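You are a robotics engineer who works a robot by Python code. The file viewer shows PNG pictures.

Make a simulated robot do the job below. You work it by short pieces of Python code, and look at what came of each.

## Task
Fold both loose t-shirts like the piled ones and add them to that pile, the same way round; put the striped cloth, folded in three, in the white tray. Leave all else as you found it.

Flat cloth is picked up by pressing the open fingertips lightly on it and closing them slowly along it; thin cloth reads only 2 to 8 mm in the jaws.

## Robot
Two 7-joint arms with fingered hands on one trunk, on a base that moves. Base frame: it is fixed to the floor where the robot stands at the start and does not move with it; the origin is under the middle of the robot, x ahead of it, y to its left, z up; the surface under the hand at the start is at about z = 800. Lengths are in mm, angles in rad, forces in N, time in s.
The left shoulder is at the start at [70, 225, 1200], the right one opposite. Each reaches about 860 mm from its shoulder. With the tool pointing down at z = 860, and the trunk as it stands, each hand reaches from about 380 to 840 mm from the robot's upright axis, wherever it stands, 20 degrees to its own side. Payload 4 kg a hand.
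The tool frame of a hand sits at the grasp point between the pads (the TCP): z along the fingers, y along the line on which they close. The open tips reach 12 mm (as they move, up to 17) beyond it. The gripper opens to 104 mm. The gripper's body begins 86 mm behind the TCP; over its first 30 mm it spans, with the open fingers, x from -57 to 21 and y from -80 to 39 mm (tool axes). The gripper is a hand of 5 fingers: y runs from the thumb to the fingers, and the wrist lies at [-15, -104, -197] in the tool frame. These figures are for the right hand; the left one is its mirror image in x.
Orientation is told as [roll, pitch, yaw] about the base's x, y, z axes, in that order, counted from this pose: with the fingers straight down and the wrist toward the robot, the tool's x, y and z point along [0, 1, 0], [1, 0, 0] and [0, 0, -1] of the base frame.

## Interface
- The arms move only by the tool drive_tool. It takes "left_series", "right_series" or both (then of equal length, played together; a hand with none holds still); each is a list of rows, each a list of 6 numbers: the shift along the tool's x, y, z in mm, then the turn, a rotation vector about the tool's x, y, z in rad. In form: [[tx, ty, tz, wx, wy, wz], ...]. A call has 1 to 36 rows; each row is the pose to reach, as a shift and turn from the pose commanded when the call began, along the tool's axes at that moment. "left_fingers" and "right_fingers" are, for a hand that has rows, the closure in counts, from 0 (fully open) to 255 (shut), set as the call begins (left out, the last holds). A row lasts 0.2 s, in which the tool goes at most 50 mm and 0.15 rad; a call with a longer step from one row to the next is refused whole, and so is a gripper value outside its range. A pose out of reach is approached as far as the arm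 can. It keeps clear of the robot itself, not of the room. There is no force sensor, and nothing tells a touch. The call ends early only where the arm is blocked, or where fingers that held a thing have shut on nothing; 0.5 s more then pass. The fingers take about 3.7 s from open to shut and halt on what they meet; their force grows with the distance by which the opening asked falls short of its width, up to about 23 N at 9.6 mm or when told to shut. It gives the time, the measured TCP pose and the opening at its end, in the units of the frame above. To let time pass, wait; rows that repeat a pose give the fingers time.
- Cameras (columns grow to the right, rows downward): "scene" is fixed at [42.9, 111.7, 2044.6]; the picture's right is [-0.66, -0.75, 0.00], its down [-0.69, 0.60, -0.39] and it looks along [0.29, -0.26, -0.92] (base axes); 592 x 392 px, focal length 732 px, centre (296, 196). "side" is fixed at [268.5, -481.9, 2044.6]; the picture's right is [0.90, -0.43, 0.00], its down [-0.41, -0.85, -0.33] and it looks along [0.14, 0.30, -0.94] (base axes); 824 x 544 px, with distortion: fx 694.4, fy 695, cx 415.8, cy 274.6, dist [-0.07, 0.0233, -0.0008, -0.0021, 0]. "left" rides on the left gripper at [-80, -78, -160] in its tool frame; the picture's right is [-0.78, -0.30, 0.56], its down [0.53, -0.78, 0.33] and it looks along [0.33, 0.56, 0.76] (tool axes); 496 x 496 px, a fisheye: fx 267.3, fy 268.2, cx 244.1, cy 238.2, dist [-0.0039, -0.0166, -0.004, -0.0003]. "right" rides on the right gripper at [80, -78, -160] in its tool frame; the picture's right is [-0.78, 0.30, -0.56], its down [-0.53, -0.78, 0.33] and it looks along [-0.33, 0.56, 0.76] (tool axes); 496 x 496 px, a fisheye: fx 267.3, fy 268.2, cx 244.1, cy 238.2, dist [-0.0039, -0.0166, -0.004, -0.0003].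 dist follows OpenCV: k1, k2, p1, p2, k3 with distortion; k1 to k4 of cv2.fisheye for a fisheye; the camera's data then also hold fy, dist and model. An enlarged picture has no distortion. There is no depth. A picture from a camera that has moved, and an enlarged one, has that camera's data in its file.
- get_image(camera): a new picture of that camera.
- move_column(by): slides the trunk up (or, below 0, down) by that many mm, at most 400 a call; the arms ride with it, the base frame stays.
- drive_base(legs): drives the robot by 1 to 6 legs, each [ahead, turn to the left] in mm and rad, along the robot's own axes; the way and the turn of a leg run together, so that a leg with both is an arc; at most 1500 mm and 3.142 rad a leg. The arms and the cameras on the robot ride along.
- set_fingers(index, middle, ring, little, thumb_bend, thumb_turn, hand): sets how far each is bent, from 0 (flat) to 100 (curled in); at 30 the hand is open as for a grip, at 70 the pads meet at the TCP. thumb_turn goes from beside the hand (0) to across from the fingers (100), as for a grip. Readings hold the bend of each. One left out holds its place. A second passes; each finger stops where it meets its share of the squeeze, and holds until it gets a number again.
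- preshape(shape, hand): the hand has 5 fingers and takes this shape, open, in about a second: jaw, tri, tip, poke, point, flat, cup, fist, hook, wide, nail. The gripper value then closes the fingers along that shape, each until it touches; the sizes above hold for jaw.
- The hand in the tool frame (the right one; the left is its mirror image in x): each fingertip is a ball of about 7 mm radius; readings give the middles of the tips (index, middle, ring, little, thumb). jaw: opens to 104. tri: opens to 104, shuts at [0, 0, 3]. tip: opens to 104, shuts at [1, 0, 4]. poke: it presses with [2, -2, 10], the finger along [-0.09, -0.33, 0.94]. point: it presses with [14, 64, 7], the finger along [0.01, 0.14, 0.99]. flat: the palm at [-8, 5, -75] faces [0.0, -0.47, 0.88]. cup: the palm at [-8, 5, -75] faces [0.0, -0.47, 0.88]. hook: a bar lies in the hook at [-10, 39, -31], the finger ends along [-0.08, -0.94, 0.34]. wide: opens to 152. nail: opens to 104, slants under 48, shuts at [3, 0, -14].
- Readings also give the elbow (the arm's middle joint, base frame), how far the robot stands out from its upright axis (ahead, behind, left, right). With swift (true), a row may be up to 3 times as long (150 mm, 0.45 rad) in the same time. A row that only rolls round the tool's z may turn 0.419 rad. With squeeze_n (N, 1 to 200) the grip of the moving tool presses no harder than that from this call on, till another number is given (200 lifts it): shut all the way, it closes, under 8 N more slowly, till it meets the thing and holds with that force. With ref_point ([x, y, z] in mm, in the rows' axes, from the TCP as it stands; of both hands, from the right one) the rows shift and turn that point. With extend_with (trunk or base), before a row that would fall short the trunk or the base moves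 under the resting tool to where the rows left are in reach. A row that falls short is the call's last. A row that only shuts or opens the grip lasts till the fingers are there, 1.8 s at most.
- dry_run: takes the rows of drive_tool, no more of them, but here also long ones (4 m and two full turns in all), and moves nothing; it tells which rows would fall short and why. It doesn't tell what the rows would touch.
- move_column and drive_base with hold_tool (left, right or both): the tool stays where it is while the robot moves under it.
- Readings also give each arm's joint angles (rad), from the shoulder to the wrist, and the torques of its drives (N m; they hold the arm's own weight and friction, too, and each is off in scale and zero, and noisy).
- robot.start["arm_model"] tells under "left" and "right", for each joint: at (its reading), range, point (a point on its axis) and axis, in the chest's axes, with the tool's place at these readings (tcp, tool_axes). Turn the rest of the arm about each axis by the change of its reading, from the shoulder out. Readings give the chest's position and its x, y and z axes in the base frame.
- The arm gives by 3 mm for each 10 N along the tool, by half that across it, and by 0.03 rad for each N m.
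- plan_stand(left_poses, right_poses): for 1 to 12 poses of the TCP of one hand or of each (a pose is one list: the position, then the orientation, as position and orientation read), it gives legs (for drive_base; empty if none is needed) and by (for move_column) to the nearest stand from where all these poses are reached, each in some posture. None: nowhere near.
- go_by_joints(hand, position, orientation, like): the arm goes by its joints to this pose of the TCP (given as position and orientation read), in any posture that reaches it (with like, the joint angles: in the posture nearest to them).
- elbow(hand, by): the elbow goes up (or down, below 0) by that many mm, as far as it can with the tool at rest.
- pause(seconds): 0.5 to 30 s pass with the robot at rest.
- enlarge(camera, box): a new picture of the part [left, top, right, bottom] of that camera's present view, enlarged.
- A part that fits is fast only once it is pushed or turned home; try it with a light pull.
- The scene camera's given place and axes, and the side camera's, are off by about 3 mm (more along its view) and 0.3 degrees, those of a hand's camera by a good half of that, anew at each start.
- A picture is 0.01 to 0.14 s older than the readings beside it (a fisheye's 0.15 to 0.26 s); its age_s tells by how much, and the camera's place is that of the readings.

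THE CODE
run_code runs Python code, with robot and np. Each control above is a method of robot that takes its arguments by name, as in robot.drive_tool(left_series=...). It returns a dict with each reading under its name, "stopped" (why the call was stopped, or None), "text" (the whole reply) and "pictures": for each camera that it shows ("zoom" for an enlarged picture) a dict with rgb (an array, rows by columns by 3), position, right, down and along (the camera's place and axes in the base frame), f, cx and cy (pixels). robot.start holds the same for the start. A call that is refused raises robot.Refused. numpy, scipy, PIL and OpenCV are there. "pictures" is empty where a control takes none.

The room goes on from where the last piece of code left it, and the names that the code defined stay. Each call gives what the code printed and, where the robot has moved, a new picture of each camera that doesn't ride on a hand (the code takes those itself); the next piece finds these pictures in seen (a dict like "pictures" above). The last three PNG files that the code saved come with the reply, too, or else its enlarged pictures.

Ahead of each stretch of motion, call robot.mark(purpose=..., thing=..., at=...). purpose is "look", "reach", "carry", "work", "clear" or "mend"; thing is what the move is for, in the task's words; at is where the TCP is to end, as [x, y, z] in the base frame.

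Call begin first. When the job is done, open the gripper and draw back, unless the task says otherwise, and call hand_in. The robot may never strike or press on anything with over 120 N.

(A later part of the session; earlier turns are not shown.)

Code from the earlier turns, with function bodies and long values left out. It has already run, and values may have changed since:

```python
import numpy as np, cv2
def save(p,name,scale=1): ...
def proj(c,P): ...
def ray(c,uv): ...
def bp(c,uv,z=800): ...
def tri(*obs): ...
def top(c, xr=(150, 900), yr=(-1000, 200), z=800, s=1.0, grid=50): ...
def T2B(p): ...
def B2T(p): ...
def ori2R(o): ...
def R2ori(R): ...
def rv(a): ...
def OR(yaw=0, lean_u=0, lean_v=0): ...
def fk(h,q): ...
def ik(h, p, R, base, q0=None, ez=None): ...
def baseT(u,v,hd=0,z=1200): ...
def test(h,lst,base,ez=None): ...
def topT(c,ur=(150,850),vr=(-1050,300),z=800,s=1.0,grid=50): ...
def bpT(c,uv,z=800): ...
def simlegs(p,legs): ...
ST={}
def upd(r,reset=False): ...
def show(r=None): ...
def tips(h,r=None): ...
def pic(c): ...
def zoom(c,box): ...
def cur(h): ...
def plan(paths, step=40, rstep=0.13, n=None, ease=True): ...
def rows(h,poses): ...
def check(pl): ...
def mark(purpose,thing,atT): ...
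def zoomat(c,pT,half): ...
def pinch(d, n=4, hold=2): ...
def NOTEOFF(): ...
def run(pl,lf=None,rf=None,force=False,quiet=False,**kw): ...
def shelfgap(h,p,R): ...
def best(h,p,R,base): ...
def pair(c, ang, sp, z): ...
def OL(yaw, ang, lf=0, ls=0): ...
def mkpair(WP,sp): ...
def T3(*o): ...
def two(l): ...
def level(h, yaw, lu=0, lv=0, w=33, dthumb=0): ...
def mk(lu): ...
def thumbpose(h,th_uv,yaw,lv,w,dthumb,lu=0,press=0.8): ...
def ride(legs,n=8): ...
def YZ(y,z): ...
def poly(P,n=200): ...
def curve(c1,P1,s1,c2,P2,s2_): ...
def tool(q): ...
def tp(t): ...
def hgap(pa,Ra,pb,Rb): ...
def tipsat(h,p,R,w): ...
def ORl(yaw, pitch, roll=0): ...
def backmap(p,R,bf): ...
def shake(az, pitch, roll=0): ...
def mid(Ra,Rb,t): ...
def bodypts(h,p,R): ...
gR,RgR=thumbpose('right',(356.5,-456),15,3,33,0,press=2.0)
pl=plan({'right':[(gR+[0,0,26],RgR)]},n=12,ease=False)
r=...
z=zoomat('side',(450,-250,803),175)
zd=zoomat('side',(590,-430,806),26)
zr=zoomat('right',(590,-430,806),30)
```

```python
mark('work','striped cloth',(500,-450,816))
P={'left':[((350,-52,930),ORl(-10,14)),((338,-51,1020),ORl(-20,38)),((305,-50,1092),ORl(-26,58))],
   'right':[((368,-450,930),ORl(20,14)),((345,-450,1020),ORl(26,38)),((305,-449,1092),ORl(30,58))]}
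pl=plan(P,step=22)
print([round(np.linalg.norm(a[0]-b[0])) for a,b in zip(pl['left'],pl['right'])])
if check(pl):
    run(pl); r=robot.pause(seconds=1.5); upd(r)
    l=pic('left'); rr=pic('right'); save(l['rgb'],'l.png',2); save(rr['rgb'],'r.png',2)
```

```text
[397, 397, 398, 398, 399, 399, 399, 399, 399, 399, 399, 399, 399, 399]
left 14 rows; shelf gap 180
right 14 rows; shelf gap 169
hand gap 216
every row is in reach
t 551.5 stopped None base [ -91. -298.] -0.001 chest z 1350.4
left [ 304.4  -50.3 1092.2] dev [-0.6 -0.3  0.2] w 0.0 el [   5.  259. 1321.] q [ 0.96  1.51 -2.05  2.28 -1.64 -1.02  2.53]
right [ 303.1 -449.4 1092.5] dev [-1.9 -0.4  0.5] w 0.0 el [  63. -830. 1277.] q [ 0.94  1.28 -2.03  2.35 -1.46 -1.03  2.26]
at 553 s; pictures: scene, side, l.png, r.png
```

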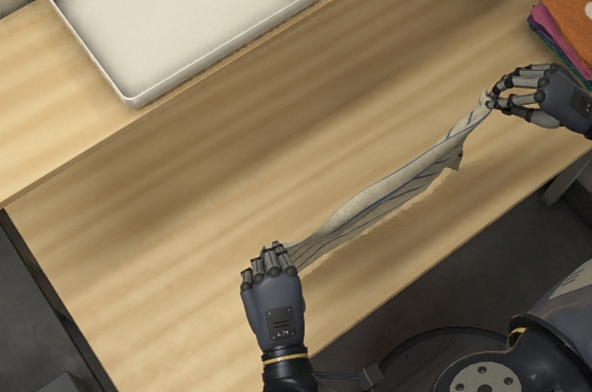

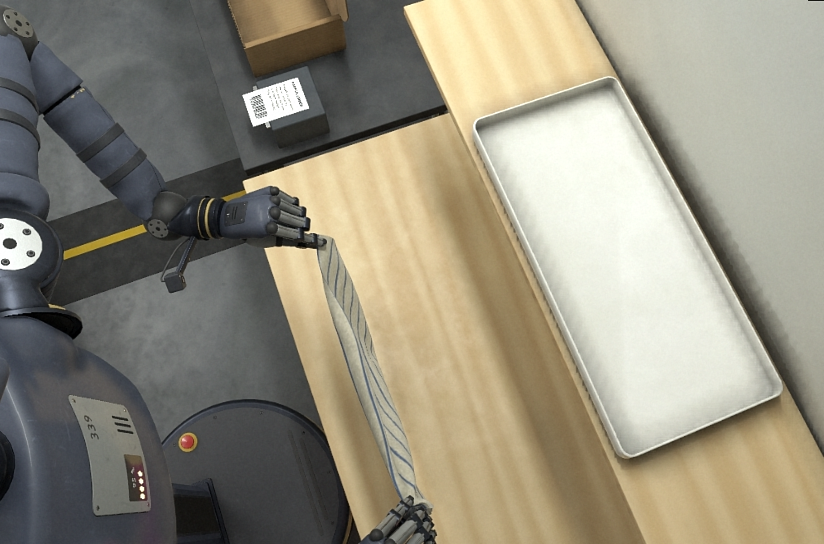

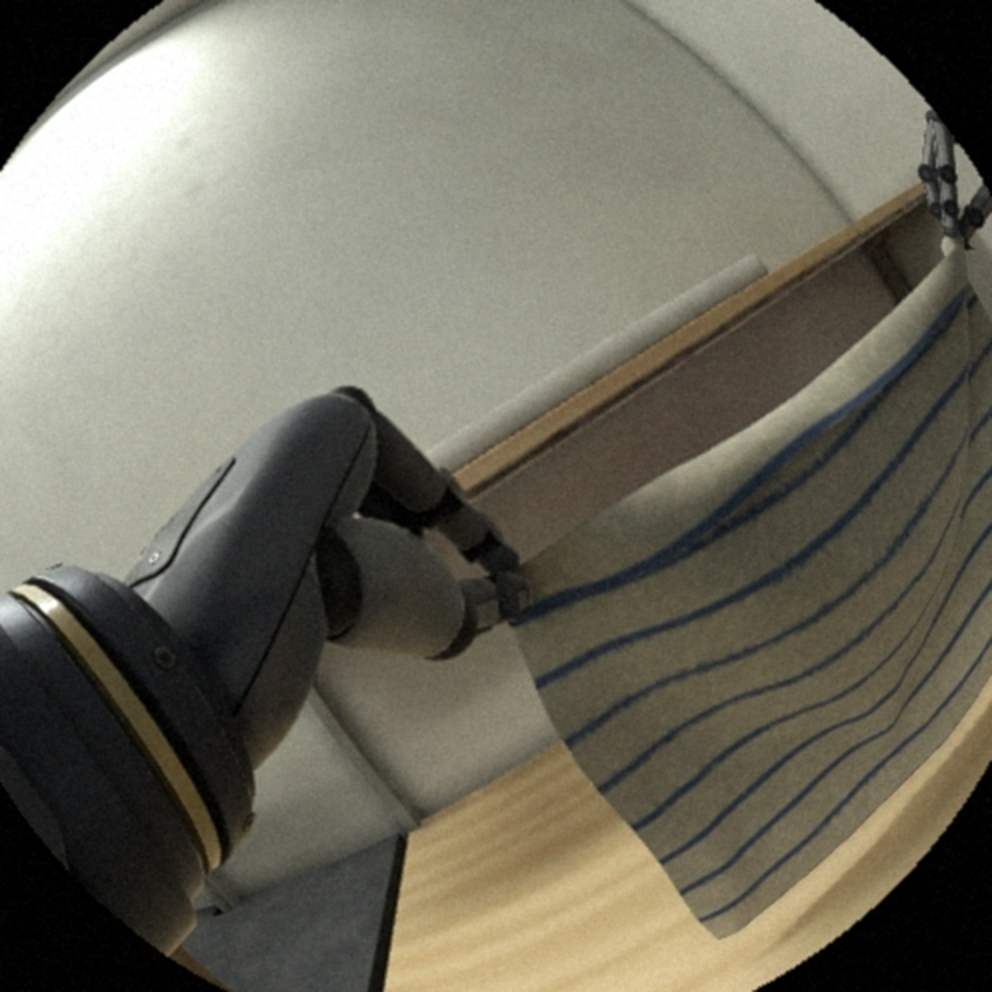

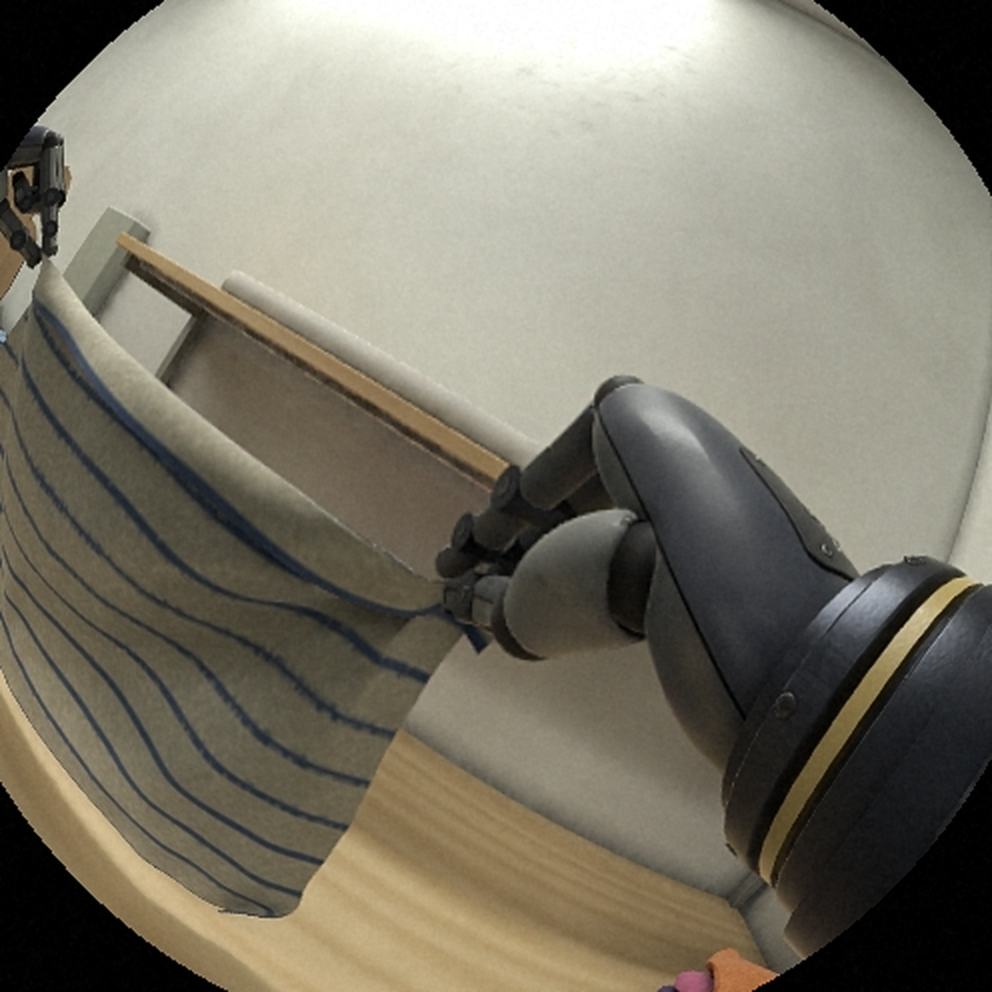

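```python
zr=zoom('right',[85,395,185,485]); save(zr['rgb'],'r.png',1.6)
zc=zoom('scene',[410,130,500,190]); save(zc['rgb'],'c.png',1.6)
sc=pic('scene')
print(T3((rr,(220,911),2),(sc,(457,171),1)))
```

```text
(array([ 305.8, -440.5,  859.5]), [3.3, 3.3])
at 554 s; pictures: r.png, c.png
```

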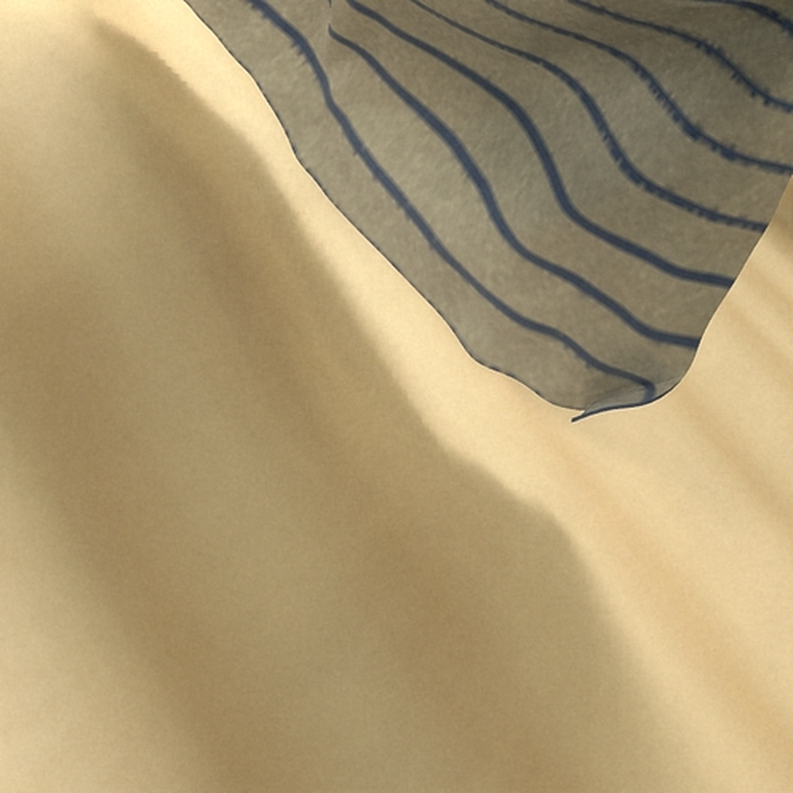

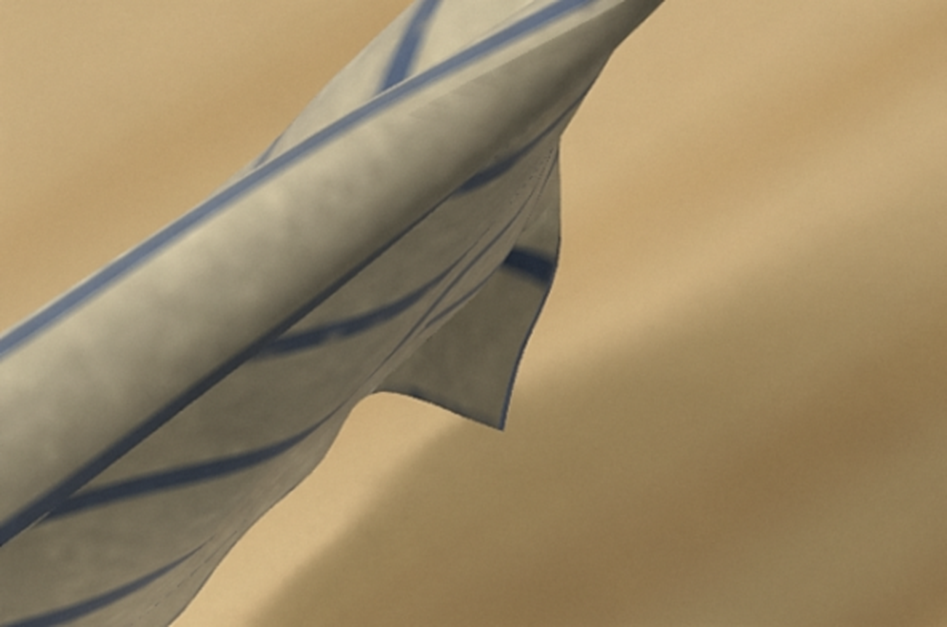

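```python
P={'left':[((355,-50,1060),ORl(-22,48)),((425,-50,992),ORl(-16,32)),((490,-50,928),ORl(-10,16)),((548,-50,874),ORl(-5,4))],
   'right':[((357,-450,1060),ORl(26,48)),((427,-450,992),ORl(20,32)),((492,-450,928),ORl(14,16)),((550,-450,874),ORl(8,4))]}
pl=plan(P,step=22)
if check(pl):
    run(pl)
    save(pic('left')['rgb'],'l.png',2); save(pic('right')['rgb'],'r.png',2)
    z=zoomat('side',(450,-250,803),175); save(topT(z,(220,660),(-520,20),803,2,20),'t.png',1)
```

```text
left 17 rows; shelf gap 98
right 17 rows; shelf gap 95
hand gap 205
every row is in reach
t 557.3 stopped None base [ -91. -298.] -0.001 chest z 1350.8
left [548.1 -49.3 874.9] dev [0.1 0.7 0.9] w 0.0 el [ 249.  107. 1280.] q [ 1.36  0.61 -2.2   1.28  0.45 -0.44  1.62]
right [ 548.6 -449.7  874.3] dev [-1.4  0.3  0.3] w 0.0 el [ 271. -649. 1270.] q [ 1.34  0.45 -2.17  1.27  0.49 -0.52  1.61]
at 557 s; pictures: scene, side, l.png, r.png, t.png
```

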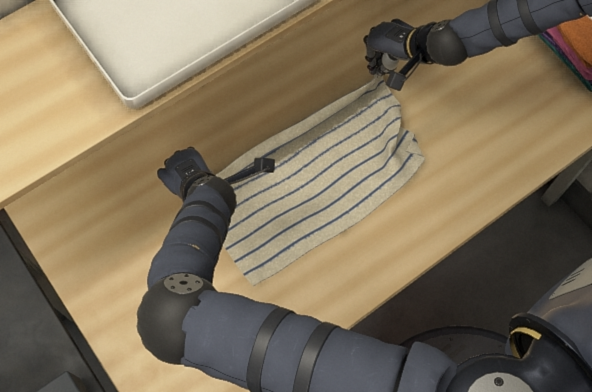

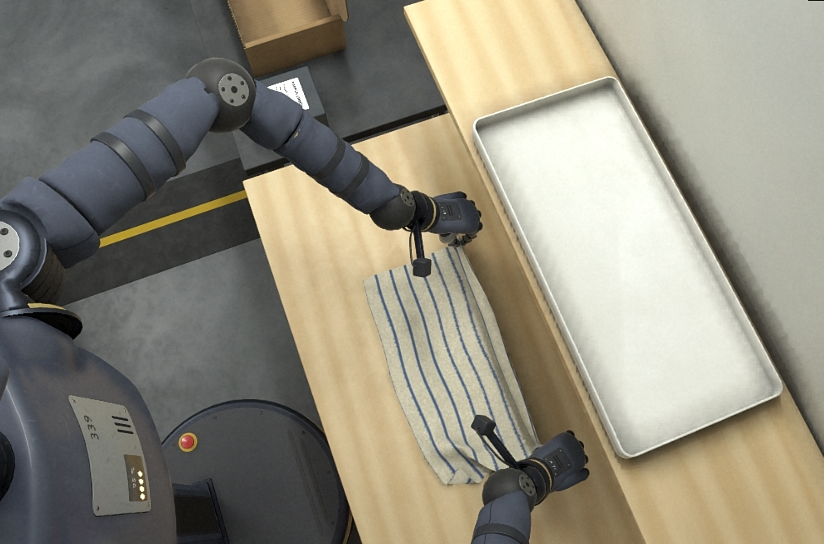

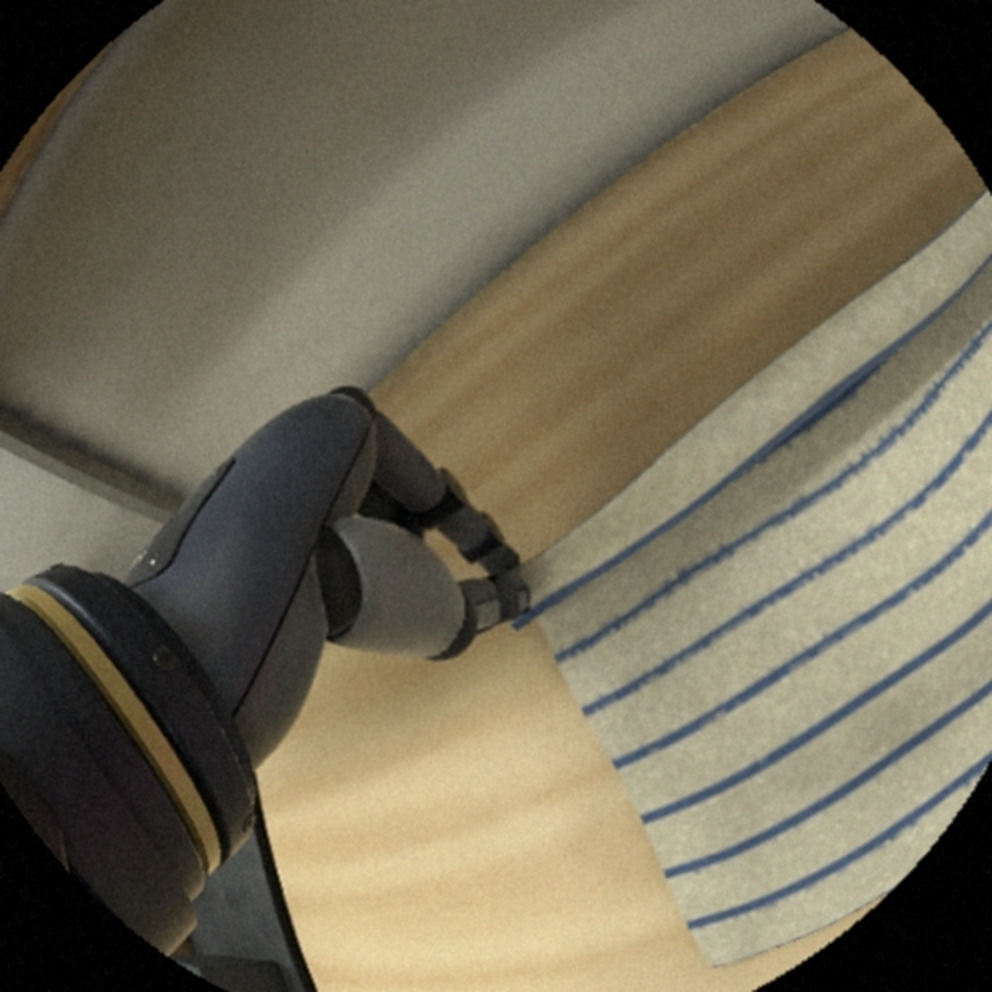

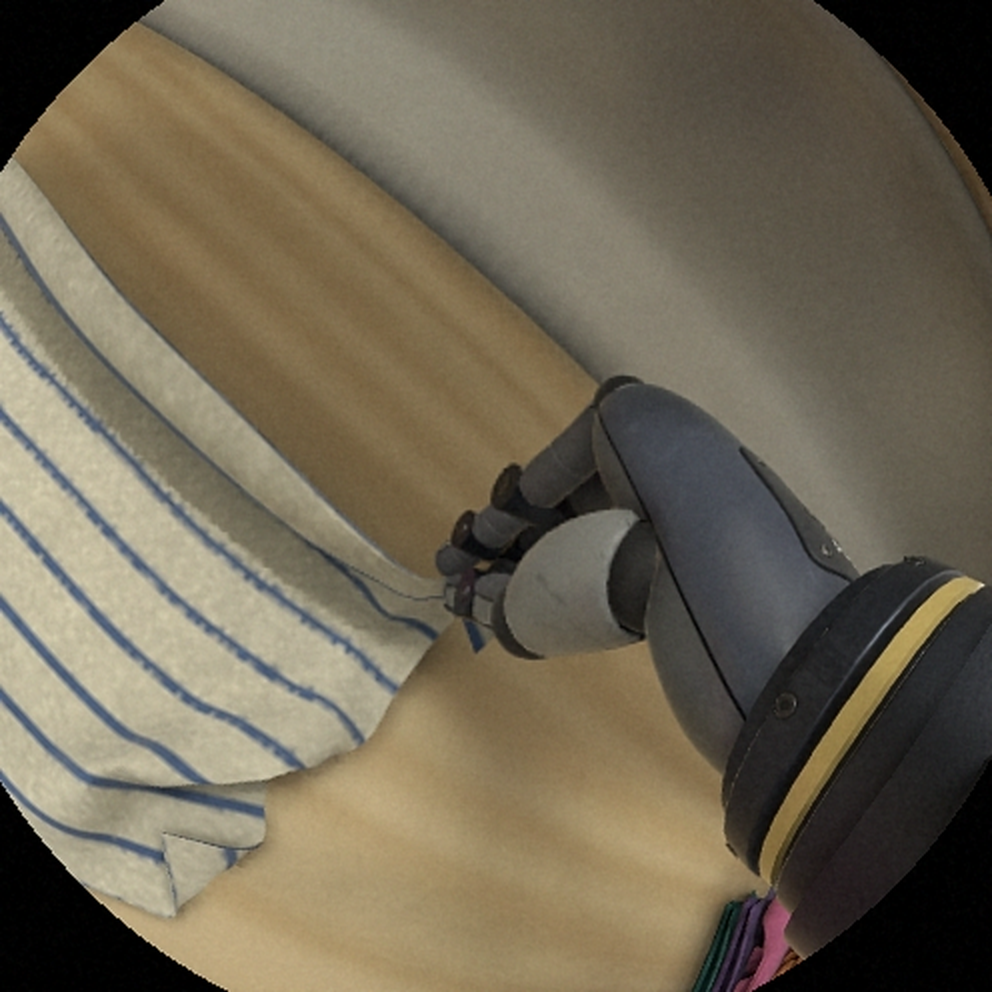

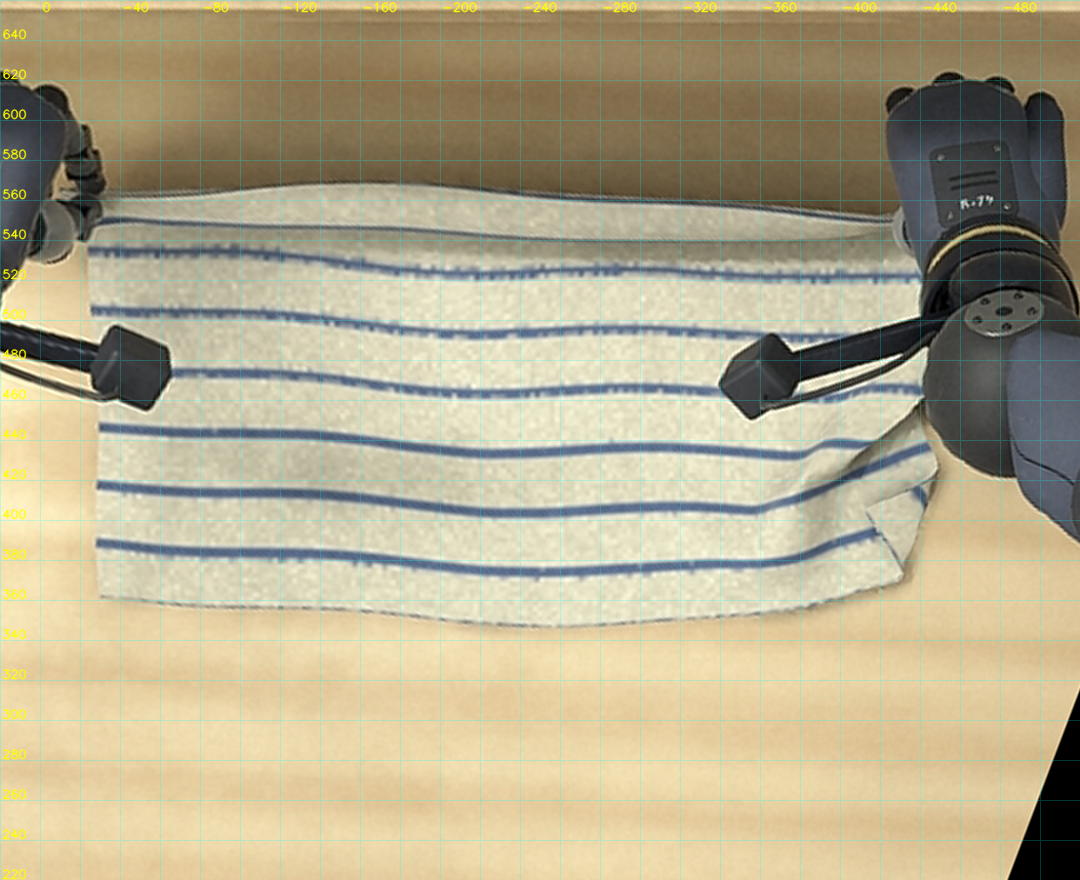

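```python
mark('work','striped cloth',(498,-450,817))
P={'left':[((528,-50,868),ORl(-3,4)),((503,-50,850),ORl(-2,0)),((494,-50,832),ORl(0,-3)),((506,-50,816),ORl(0,-3))],
   'right':[((525,-450,868),ORl(6,4)),((497,-450,850),ORl(4,0)),((487,-450,832),ORl(2,-3)),((499,-450,817),ORl(2,-3))]}
pl=plan(P,step=11)
if check(pl):
    run(pl)
    save(pic('left')['rgb'],'l.png',2); save(pic('right')['rgb'],'r.png',2)
    z=zoomat('side',(450,-250,803),175); save(topT(z,(300,620),(-520,20),806,2.2,20),'t.png',1)
```

```text
left 11 rows; shelf gap 102
right 11 rows; shelf gap 100
hand gap 187
every row is in reach
t 560.1 stopped None base [ -91. -298.] -0.001 chest z 1349.7
left [506.1 -49.4 817.5] dev [0.1 0.6 1.5] w 0.0 el [ 244.   99. 1244.] q [ 1.23  0.58 -2.14  1.23  0.56 -0.51  1.55]
right [ 496.8 -449.7  817.4] dev [-2.2  0.3  0.4] w 0.0 el [ 265. -639. 1239.] q [ 1.24  0.42 -2.16  1.26  0.56 -0.62  1.64]
at 560 s; pictures: scene, side, l.png, r.png, t.png
```

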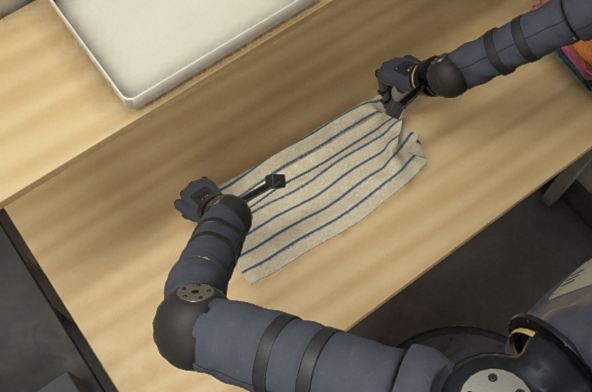

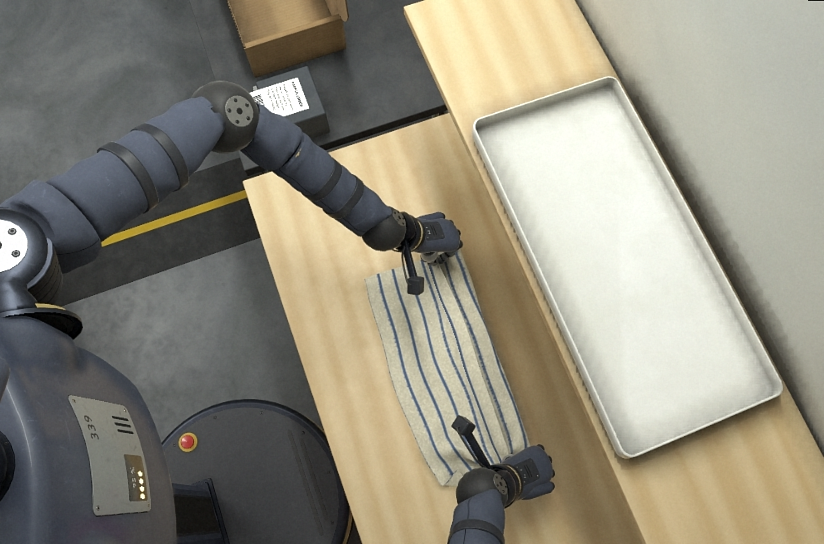

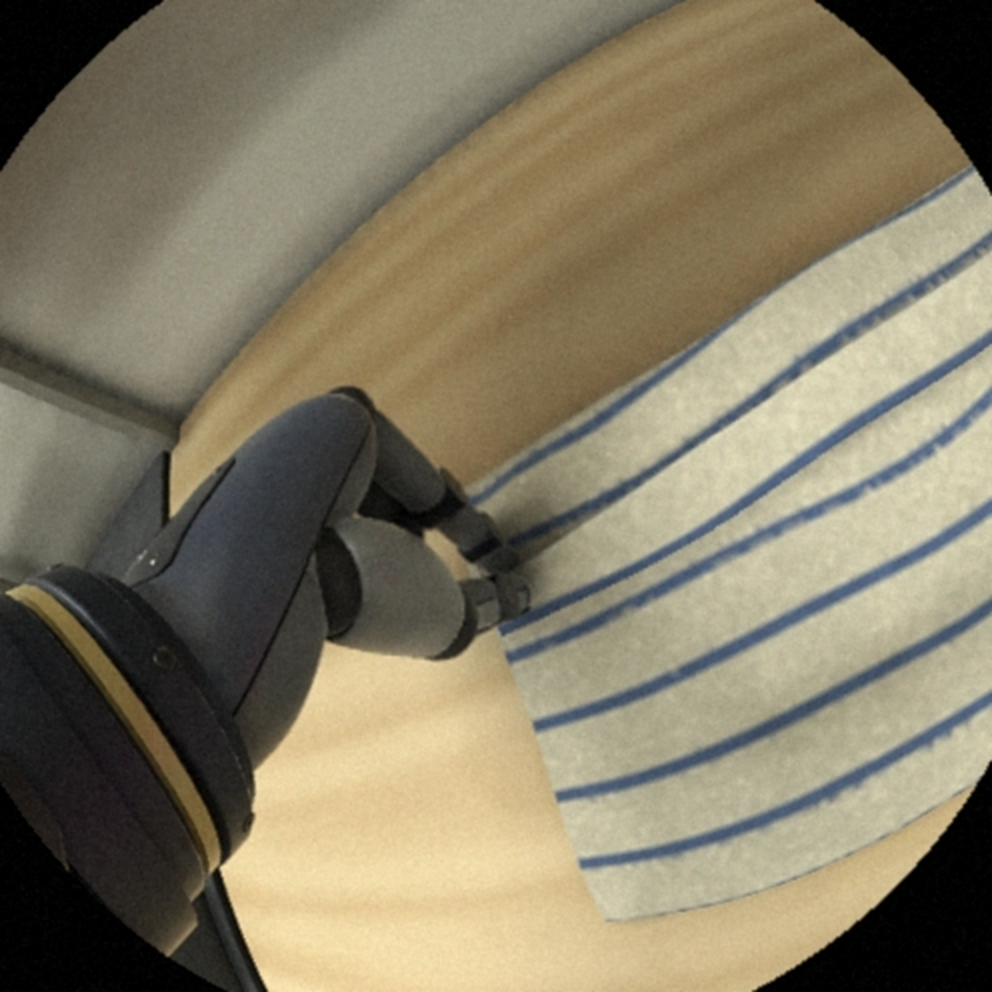

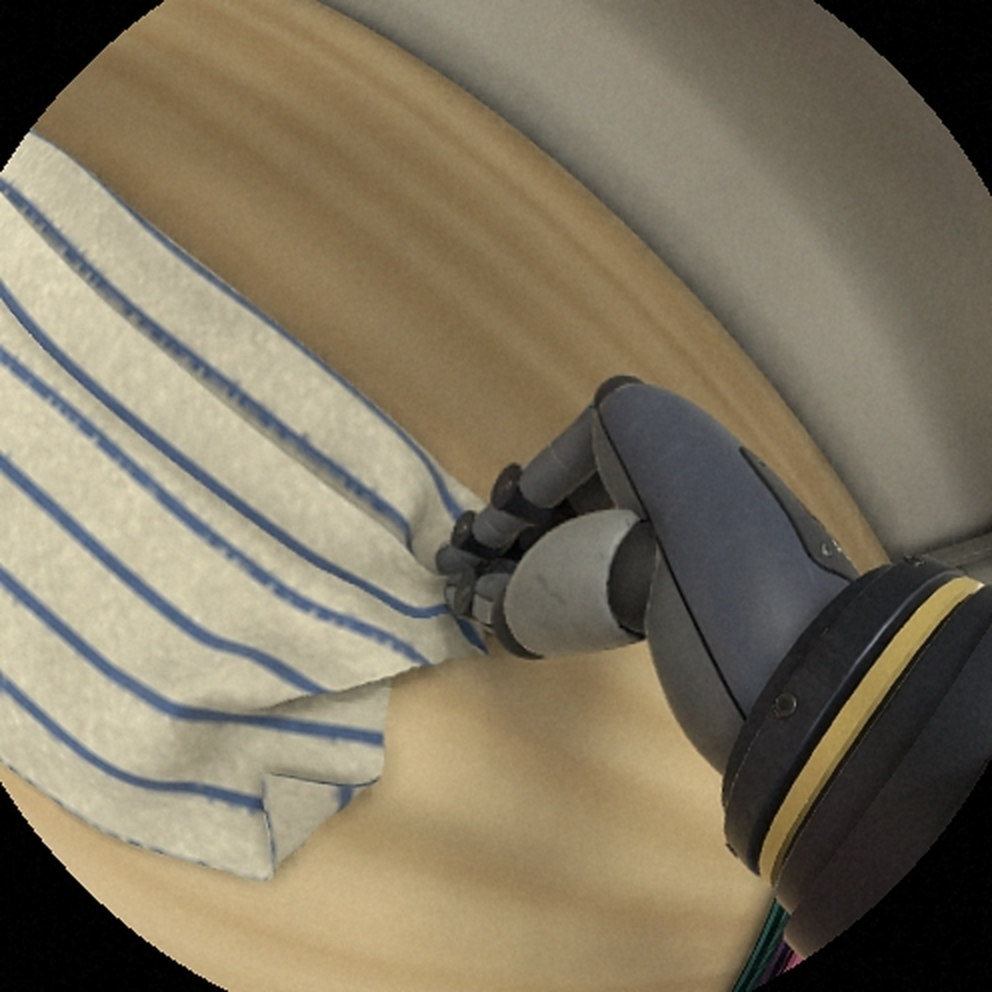

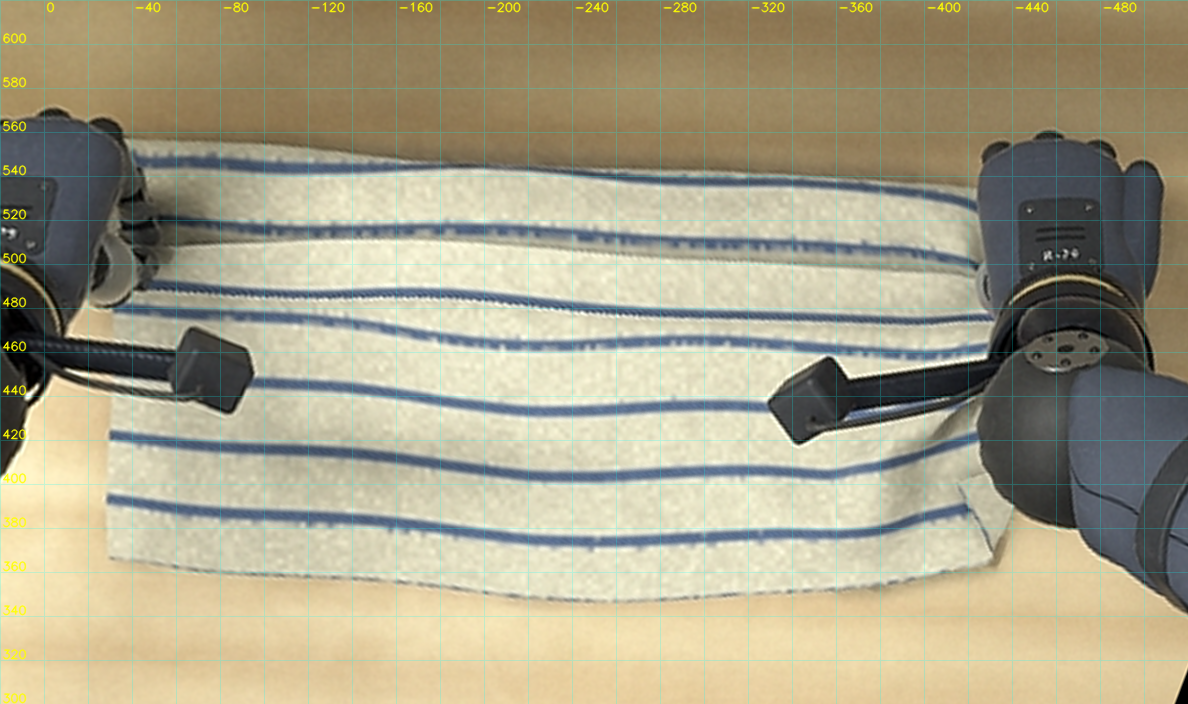

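```python
mark('clear','striped cloth',(440,-450,860))
pl={}
for h,du in(('left',-14),('right',-16)):
    p,R=cur(h); n=6
    pl[h]=[(p+np.array([du,0,-1.5])*min(1,(i+1)/n),R) for i in range(n+1)]
    q=pl[h][-1][0]
    pl[h]+=[(q+np.array(d),R) for d in[(0,0,8),(-4,0,24),(-18,0,40),(-34,0,46),(-42,0,47)]]
if check(pl):
    run(pl,lf=183,rf=174)
    save(pic('left')['rgb'],'l.png',2); save(pic('right')['rgb'],'r.png',2)
    z=zoomat('side',(450,-250,803),175); save(topT(z,(300,620),(-520,20),806,2.2,20),'t.png',1)
```

```text
left 12 rows; shelf gap 142
right 12 rows; shelf gap 146
hand gap 187
every row is in reach
t 563.1 stopped None base [ -91. -298.] -0.001 chest z 1349.2
left [450.1 -49.7 862.4] dev [0.1 0.3 0.9] w 31.5 el [ 216.  148. 1273.] q [ 1.3   0.77 -2.13  1.61  0.44 -0.7   1.63]
right [ 439.3 -450.2  863. ] dev [-1.7 -0.2  0.5] w 33.5 el [ 252. -685. 1267.] q [ 1.32  0.58 -2.15  1.64  0.45 -0.83  1.74]
at 563 s; pictures: scene, side, l.png, r.png, t.png
```

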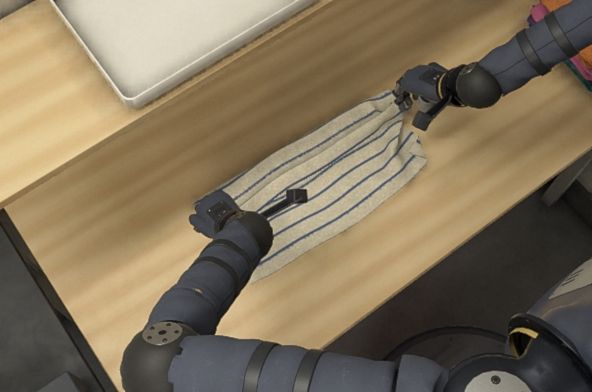

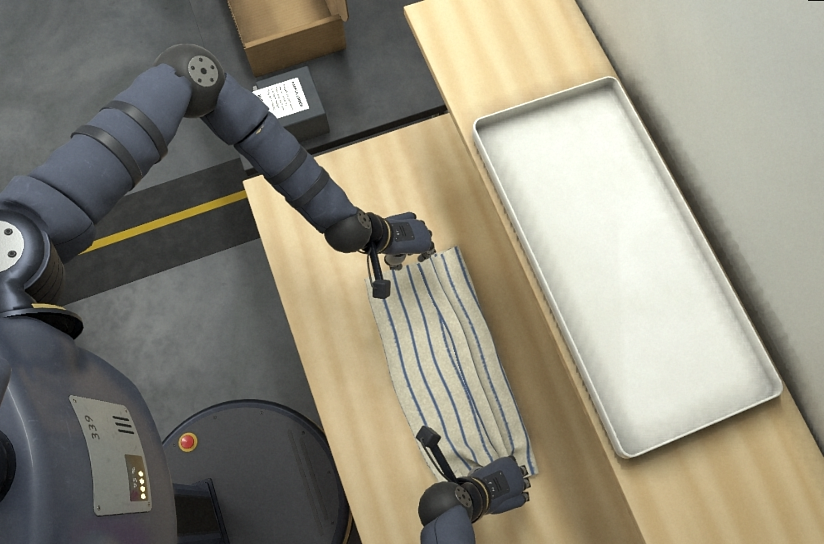

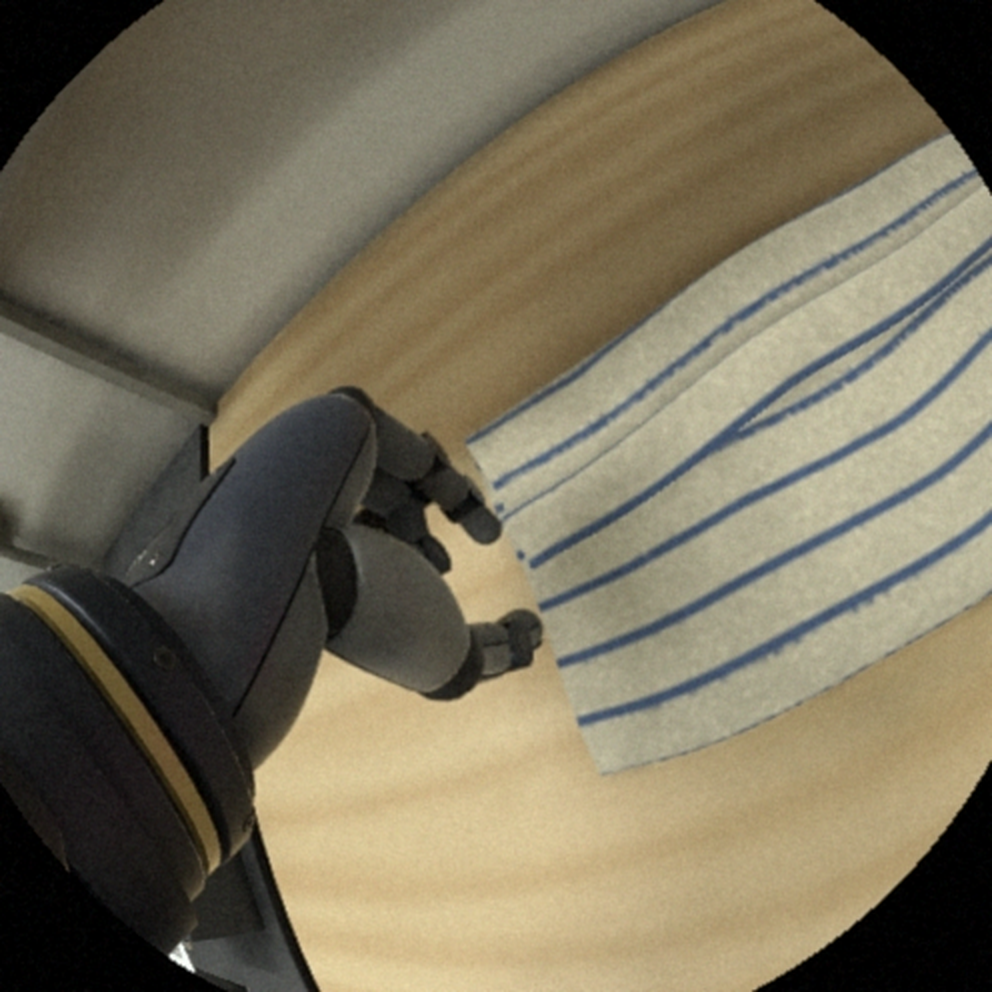

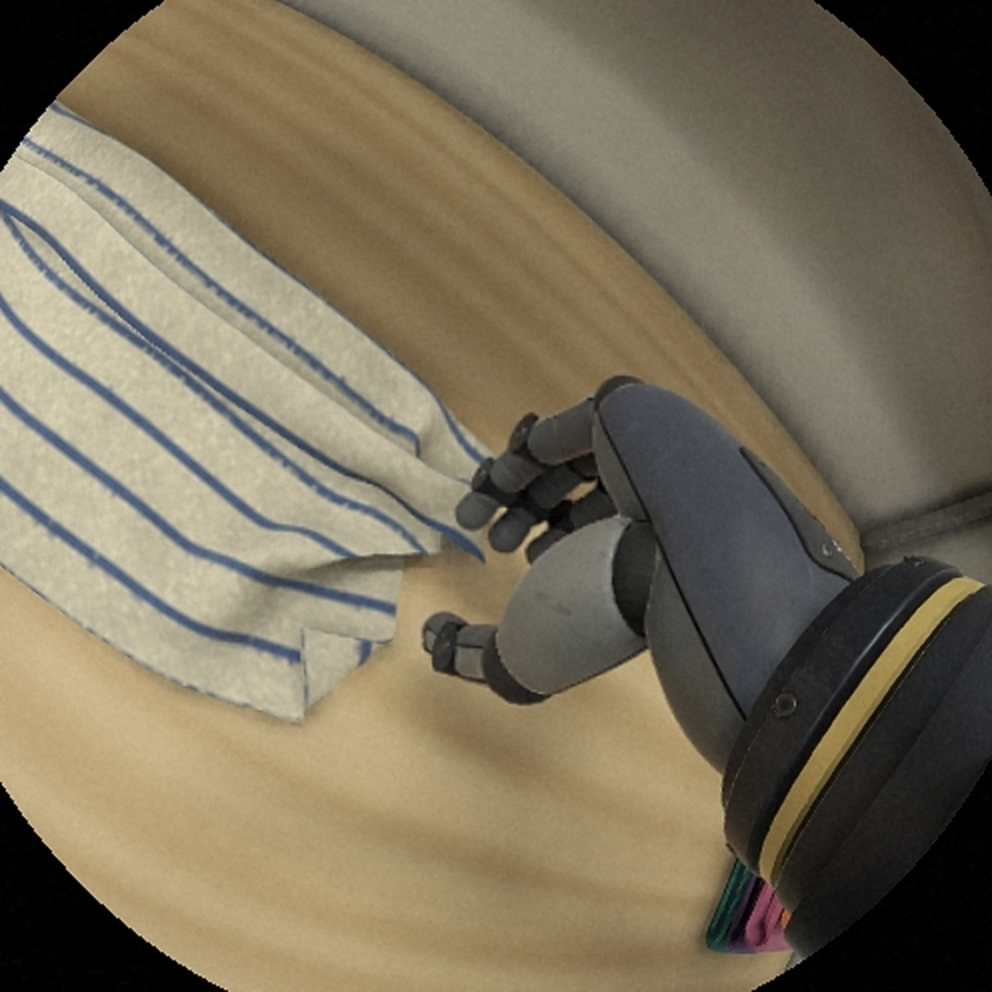

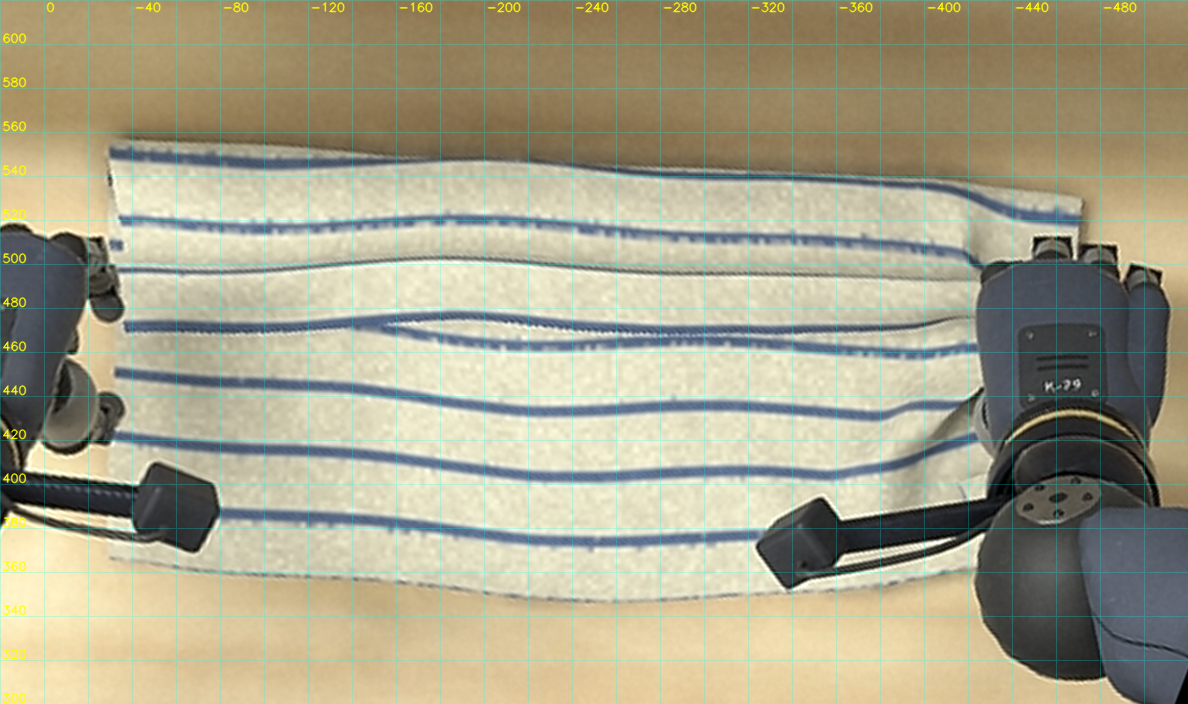

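```python
zr=zoom('right',[110,240,250,380]); save(zr['rgb'],'r.png',2)
zc=zoomat('scene',(430,-430,808),38); save(zc['rgb'],'c.png',2)
l=pic('left'); rr=pic('right'); z=zoomat('side',(490,-250,815),90)
for x in curve(l,[(560,485),(650,420),(750,345),(850,275)],2,z,[proj(z,T2B((u,v,806))) for u,v in[(498,-35),(497,-80),(500,-140),(503,-180),(501,-220),(497,-270),(495,-330)]],1): print('ridge',x)
save(topT(rr,(330,560),(-500,-330),806,4.5,10),'t.png',1)
```

```text
ridge (array([496.9, -70.8, 808.4]), 0.8)
ridge (array([ 498.5, -122.4,  810.1]), 0.1)
ridge (array([ 503. , -181.9,  806.7]), 0.3)
ridge (array([ 498. , -242.5,  815.3]), 0.2)
at 563 s; pictures: r.png, c.png, t.png
```

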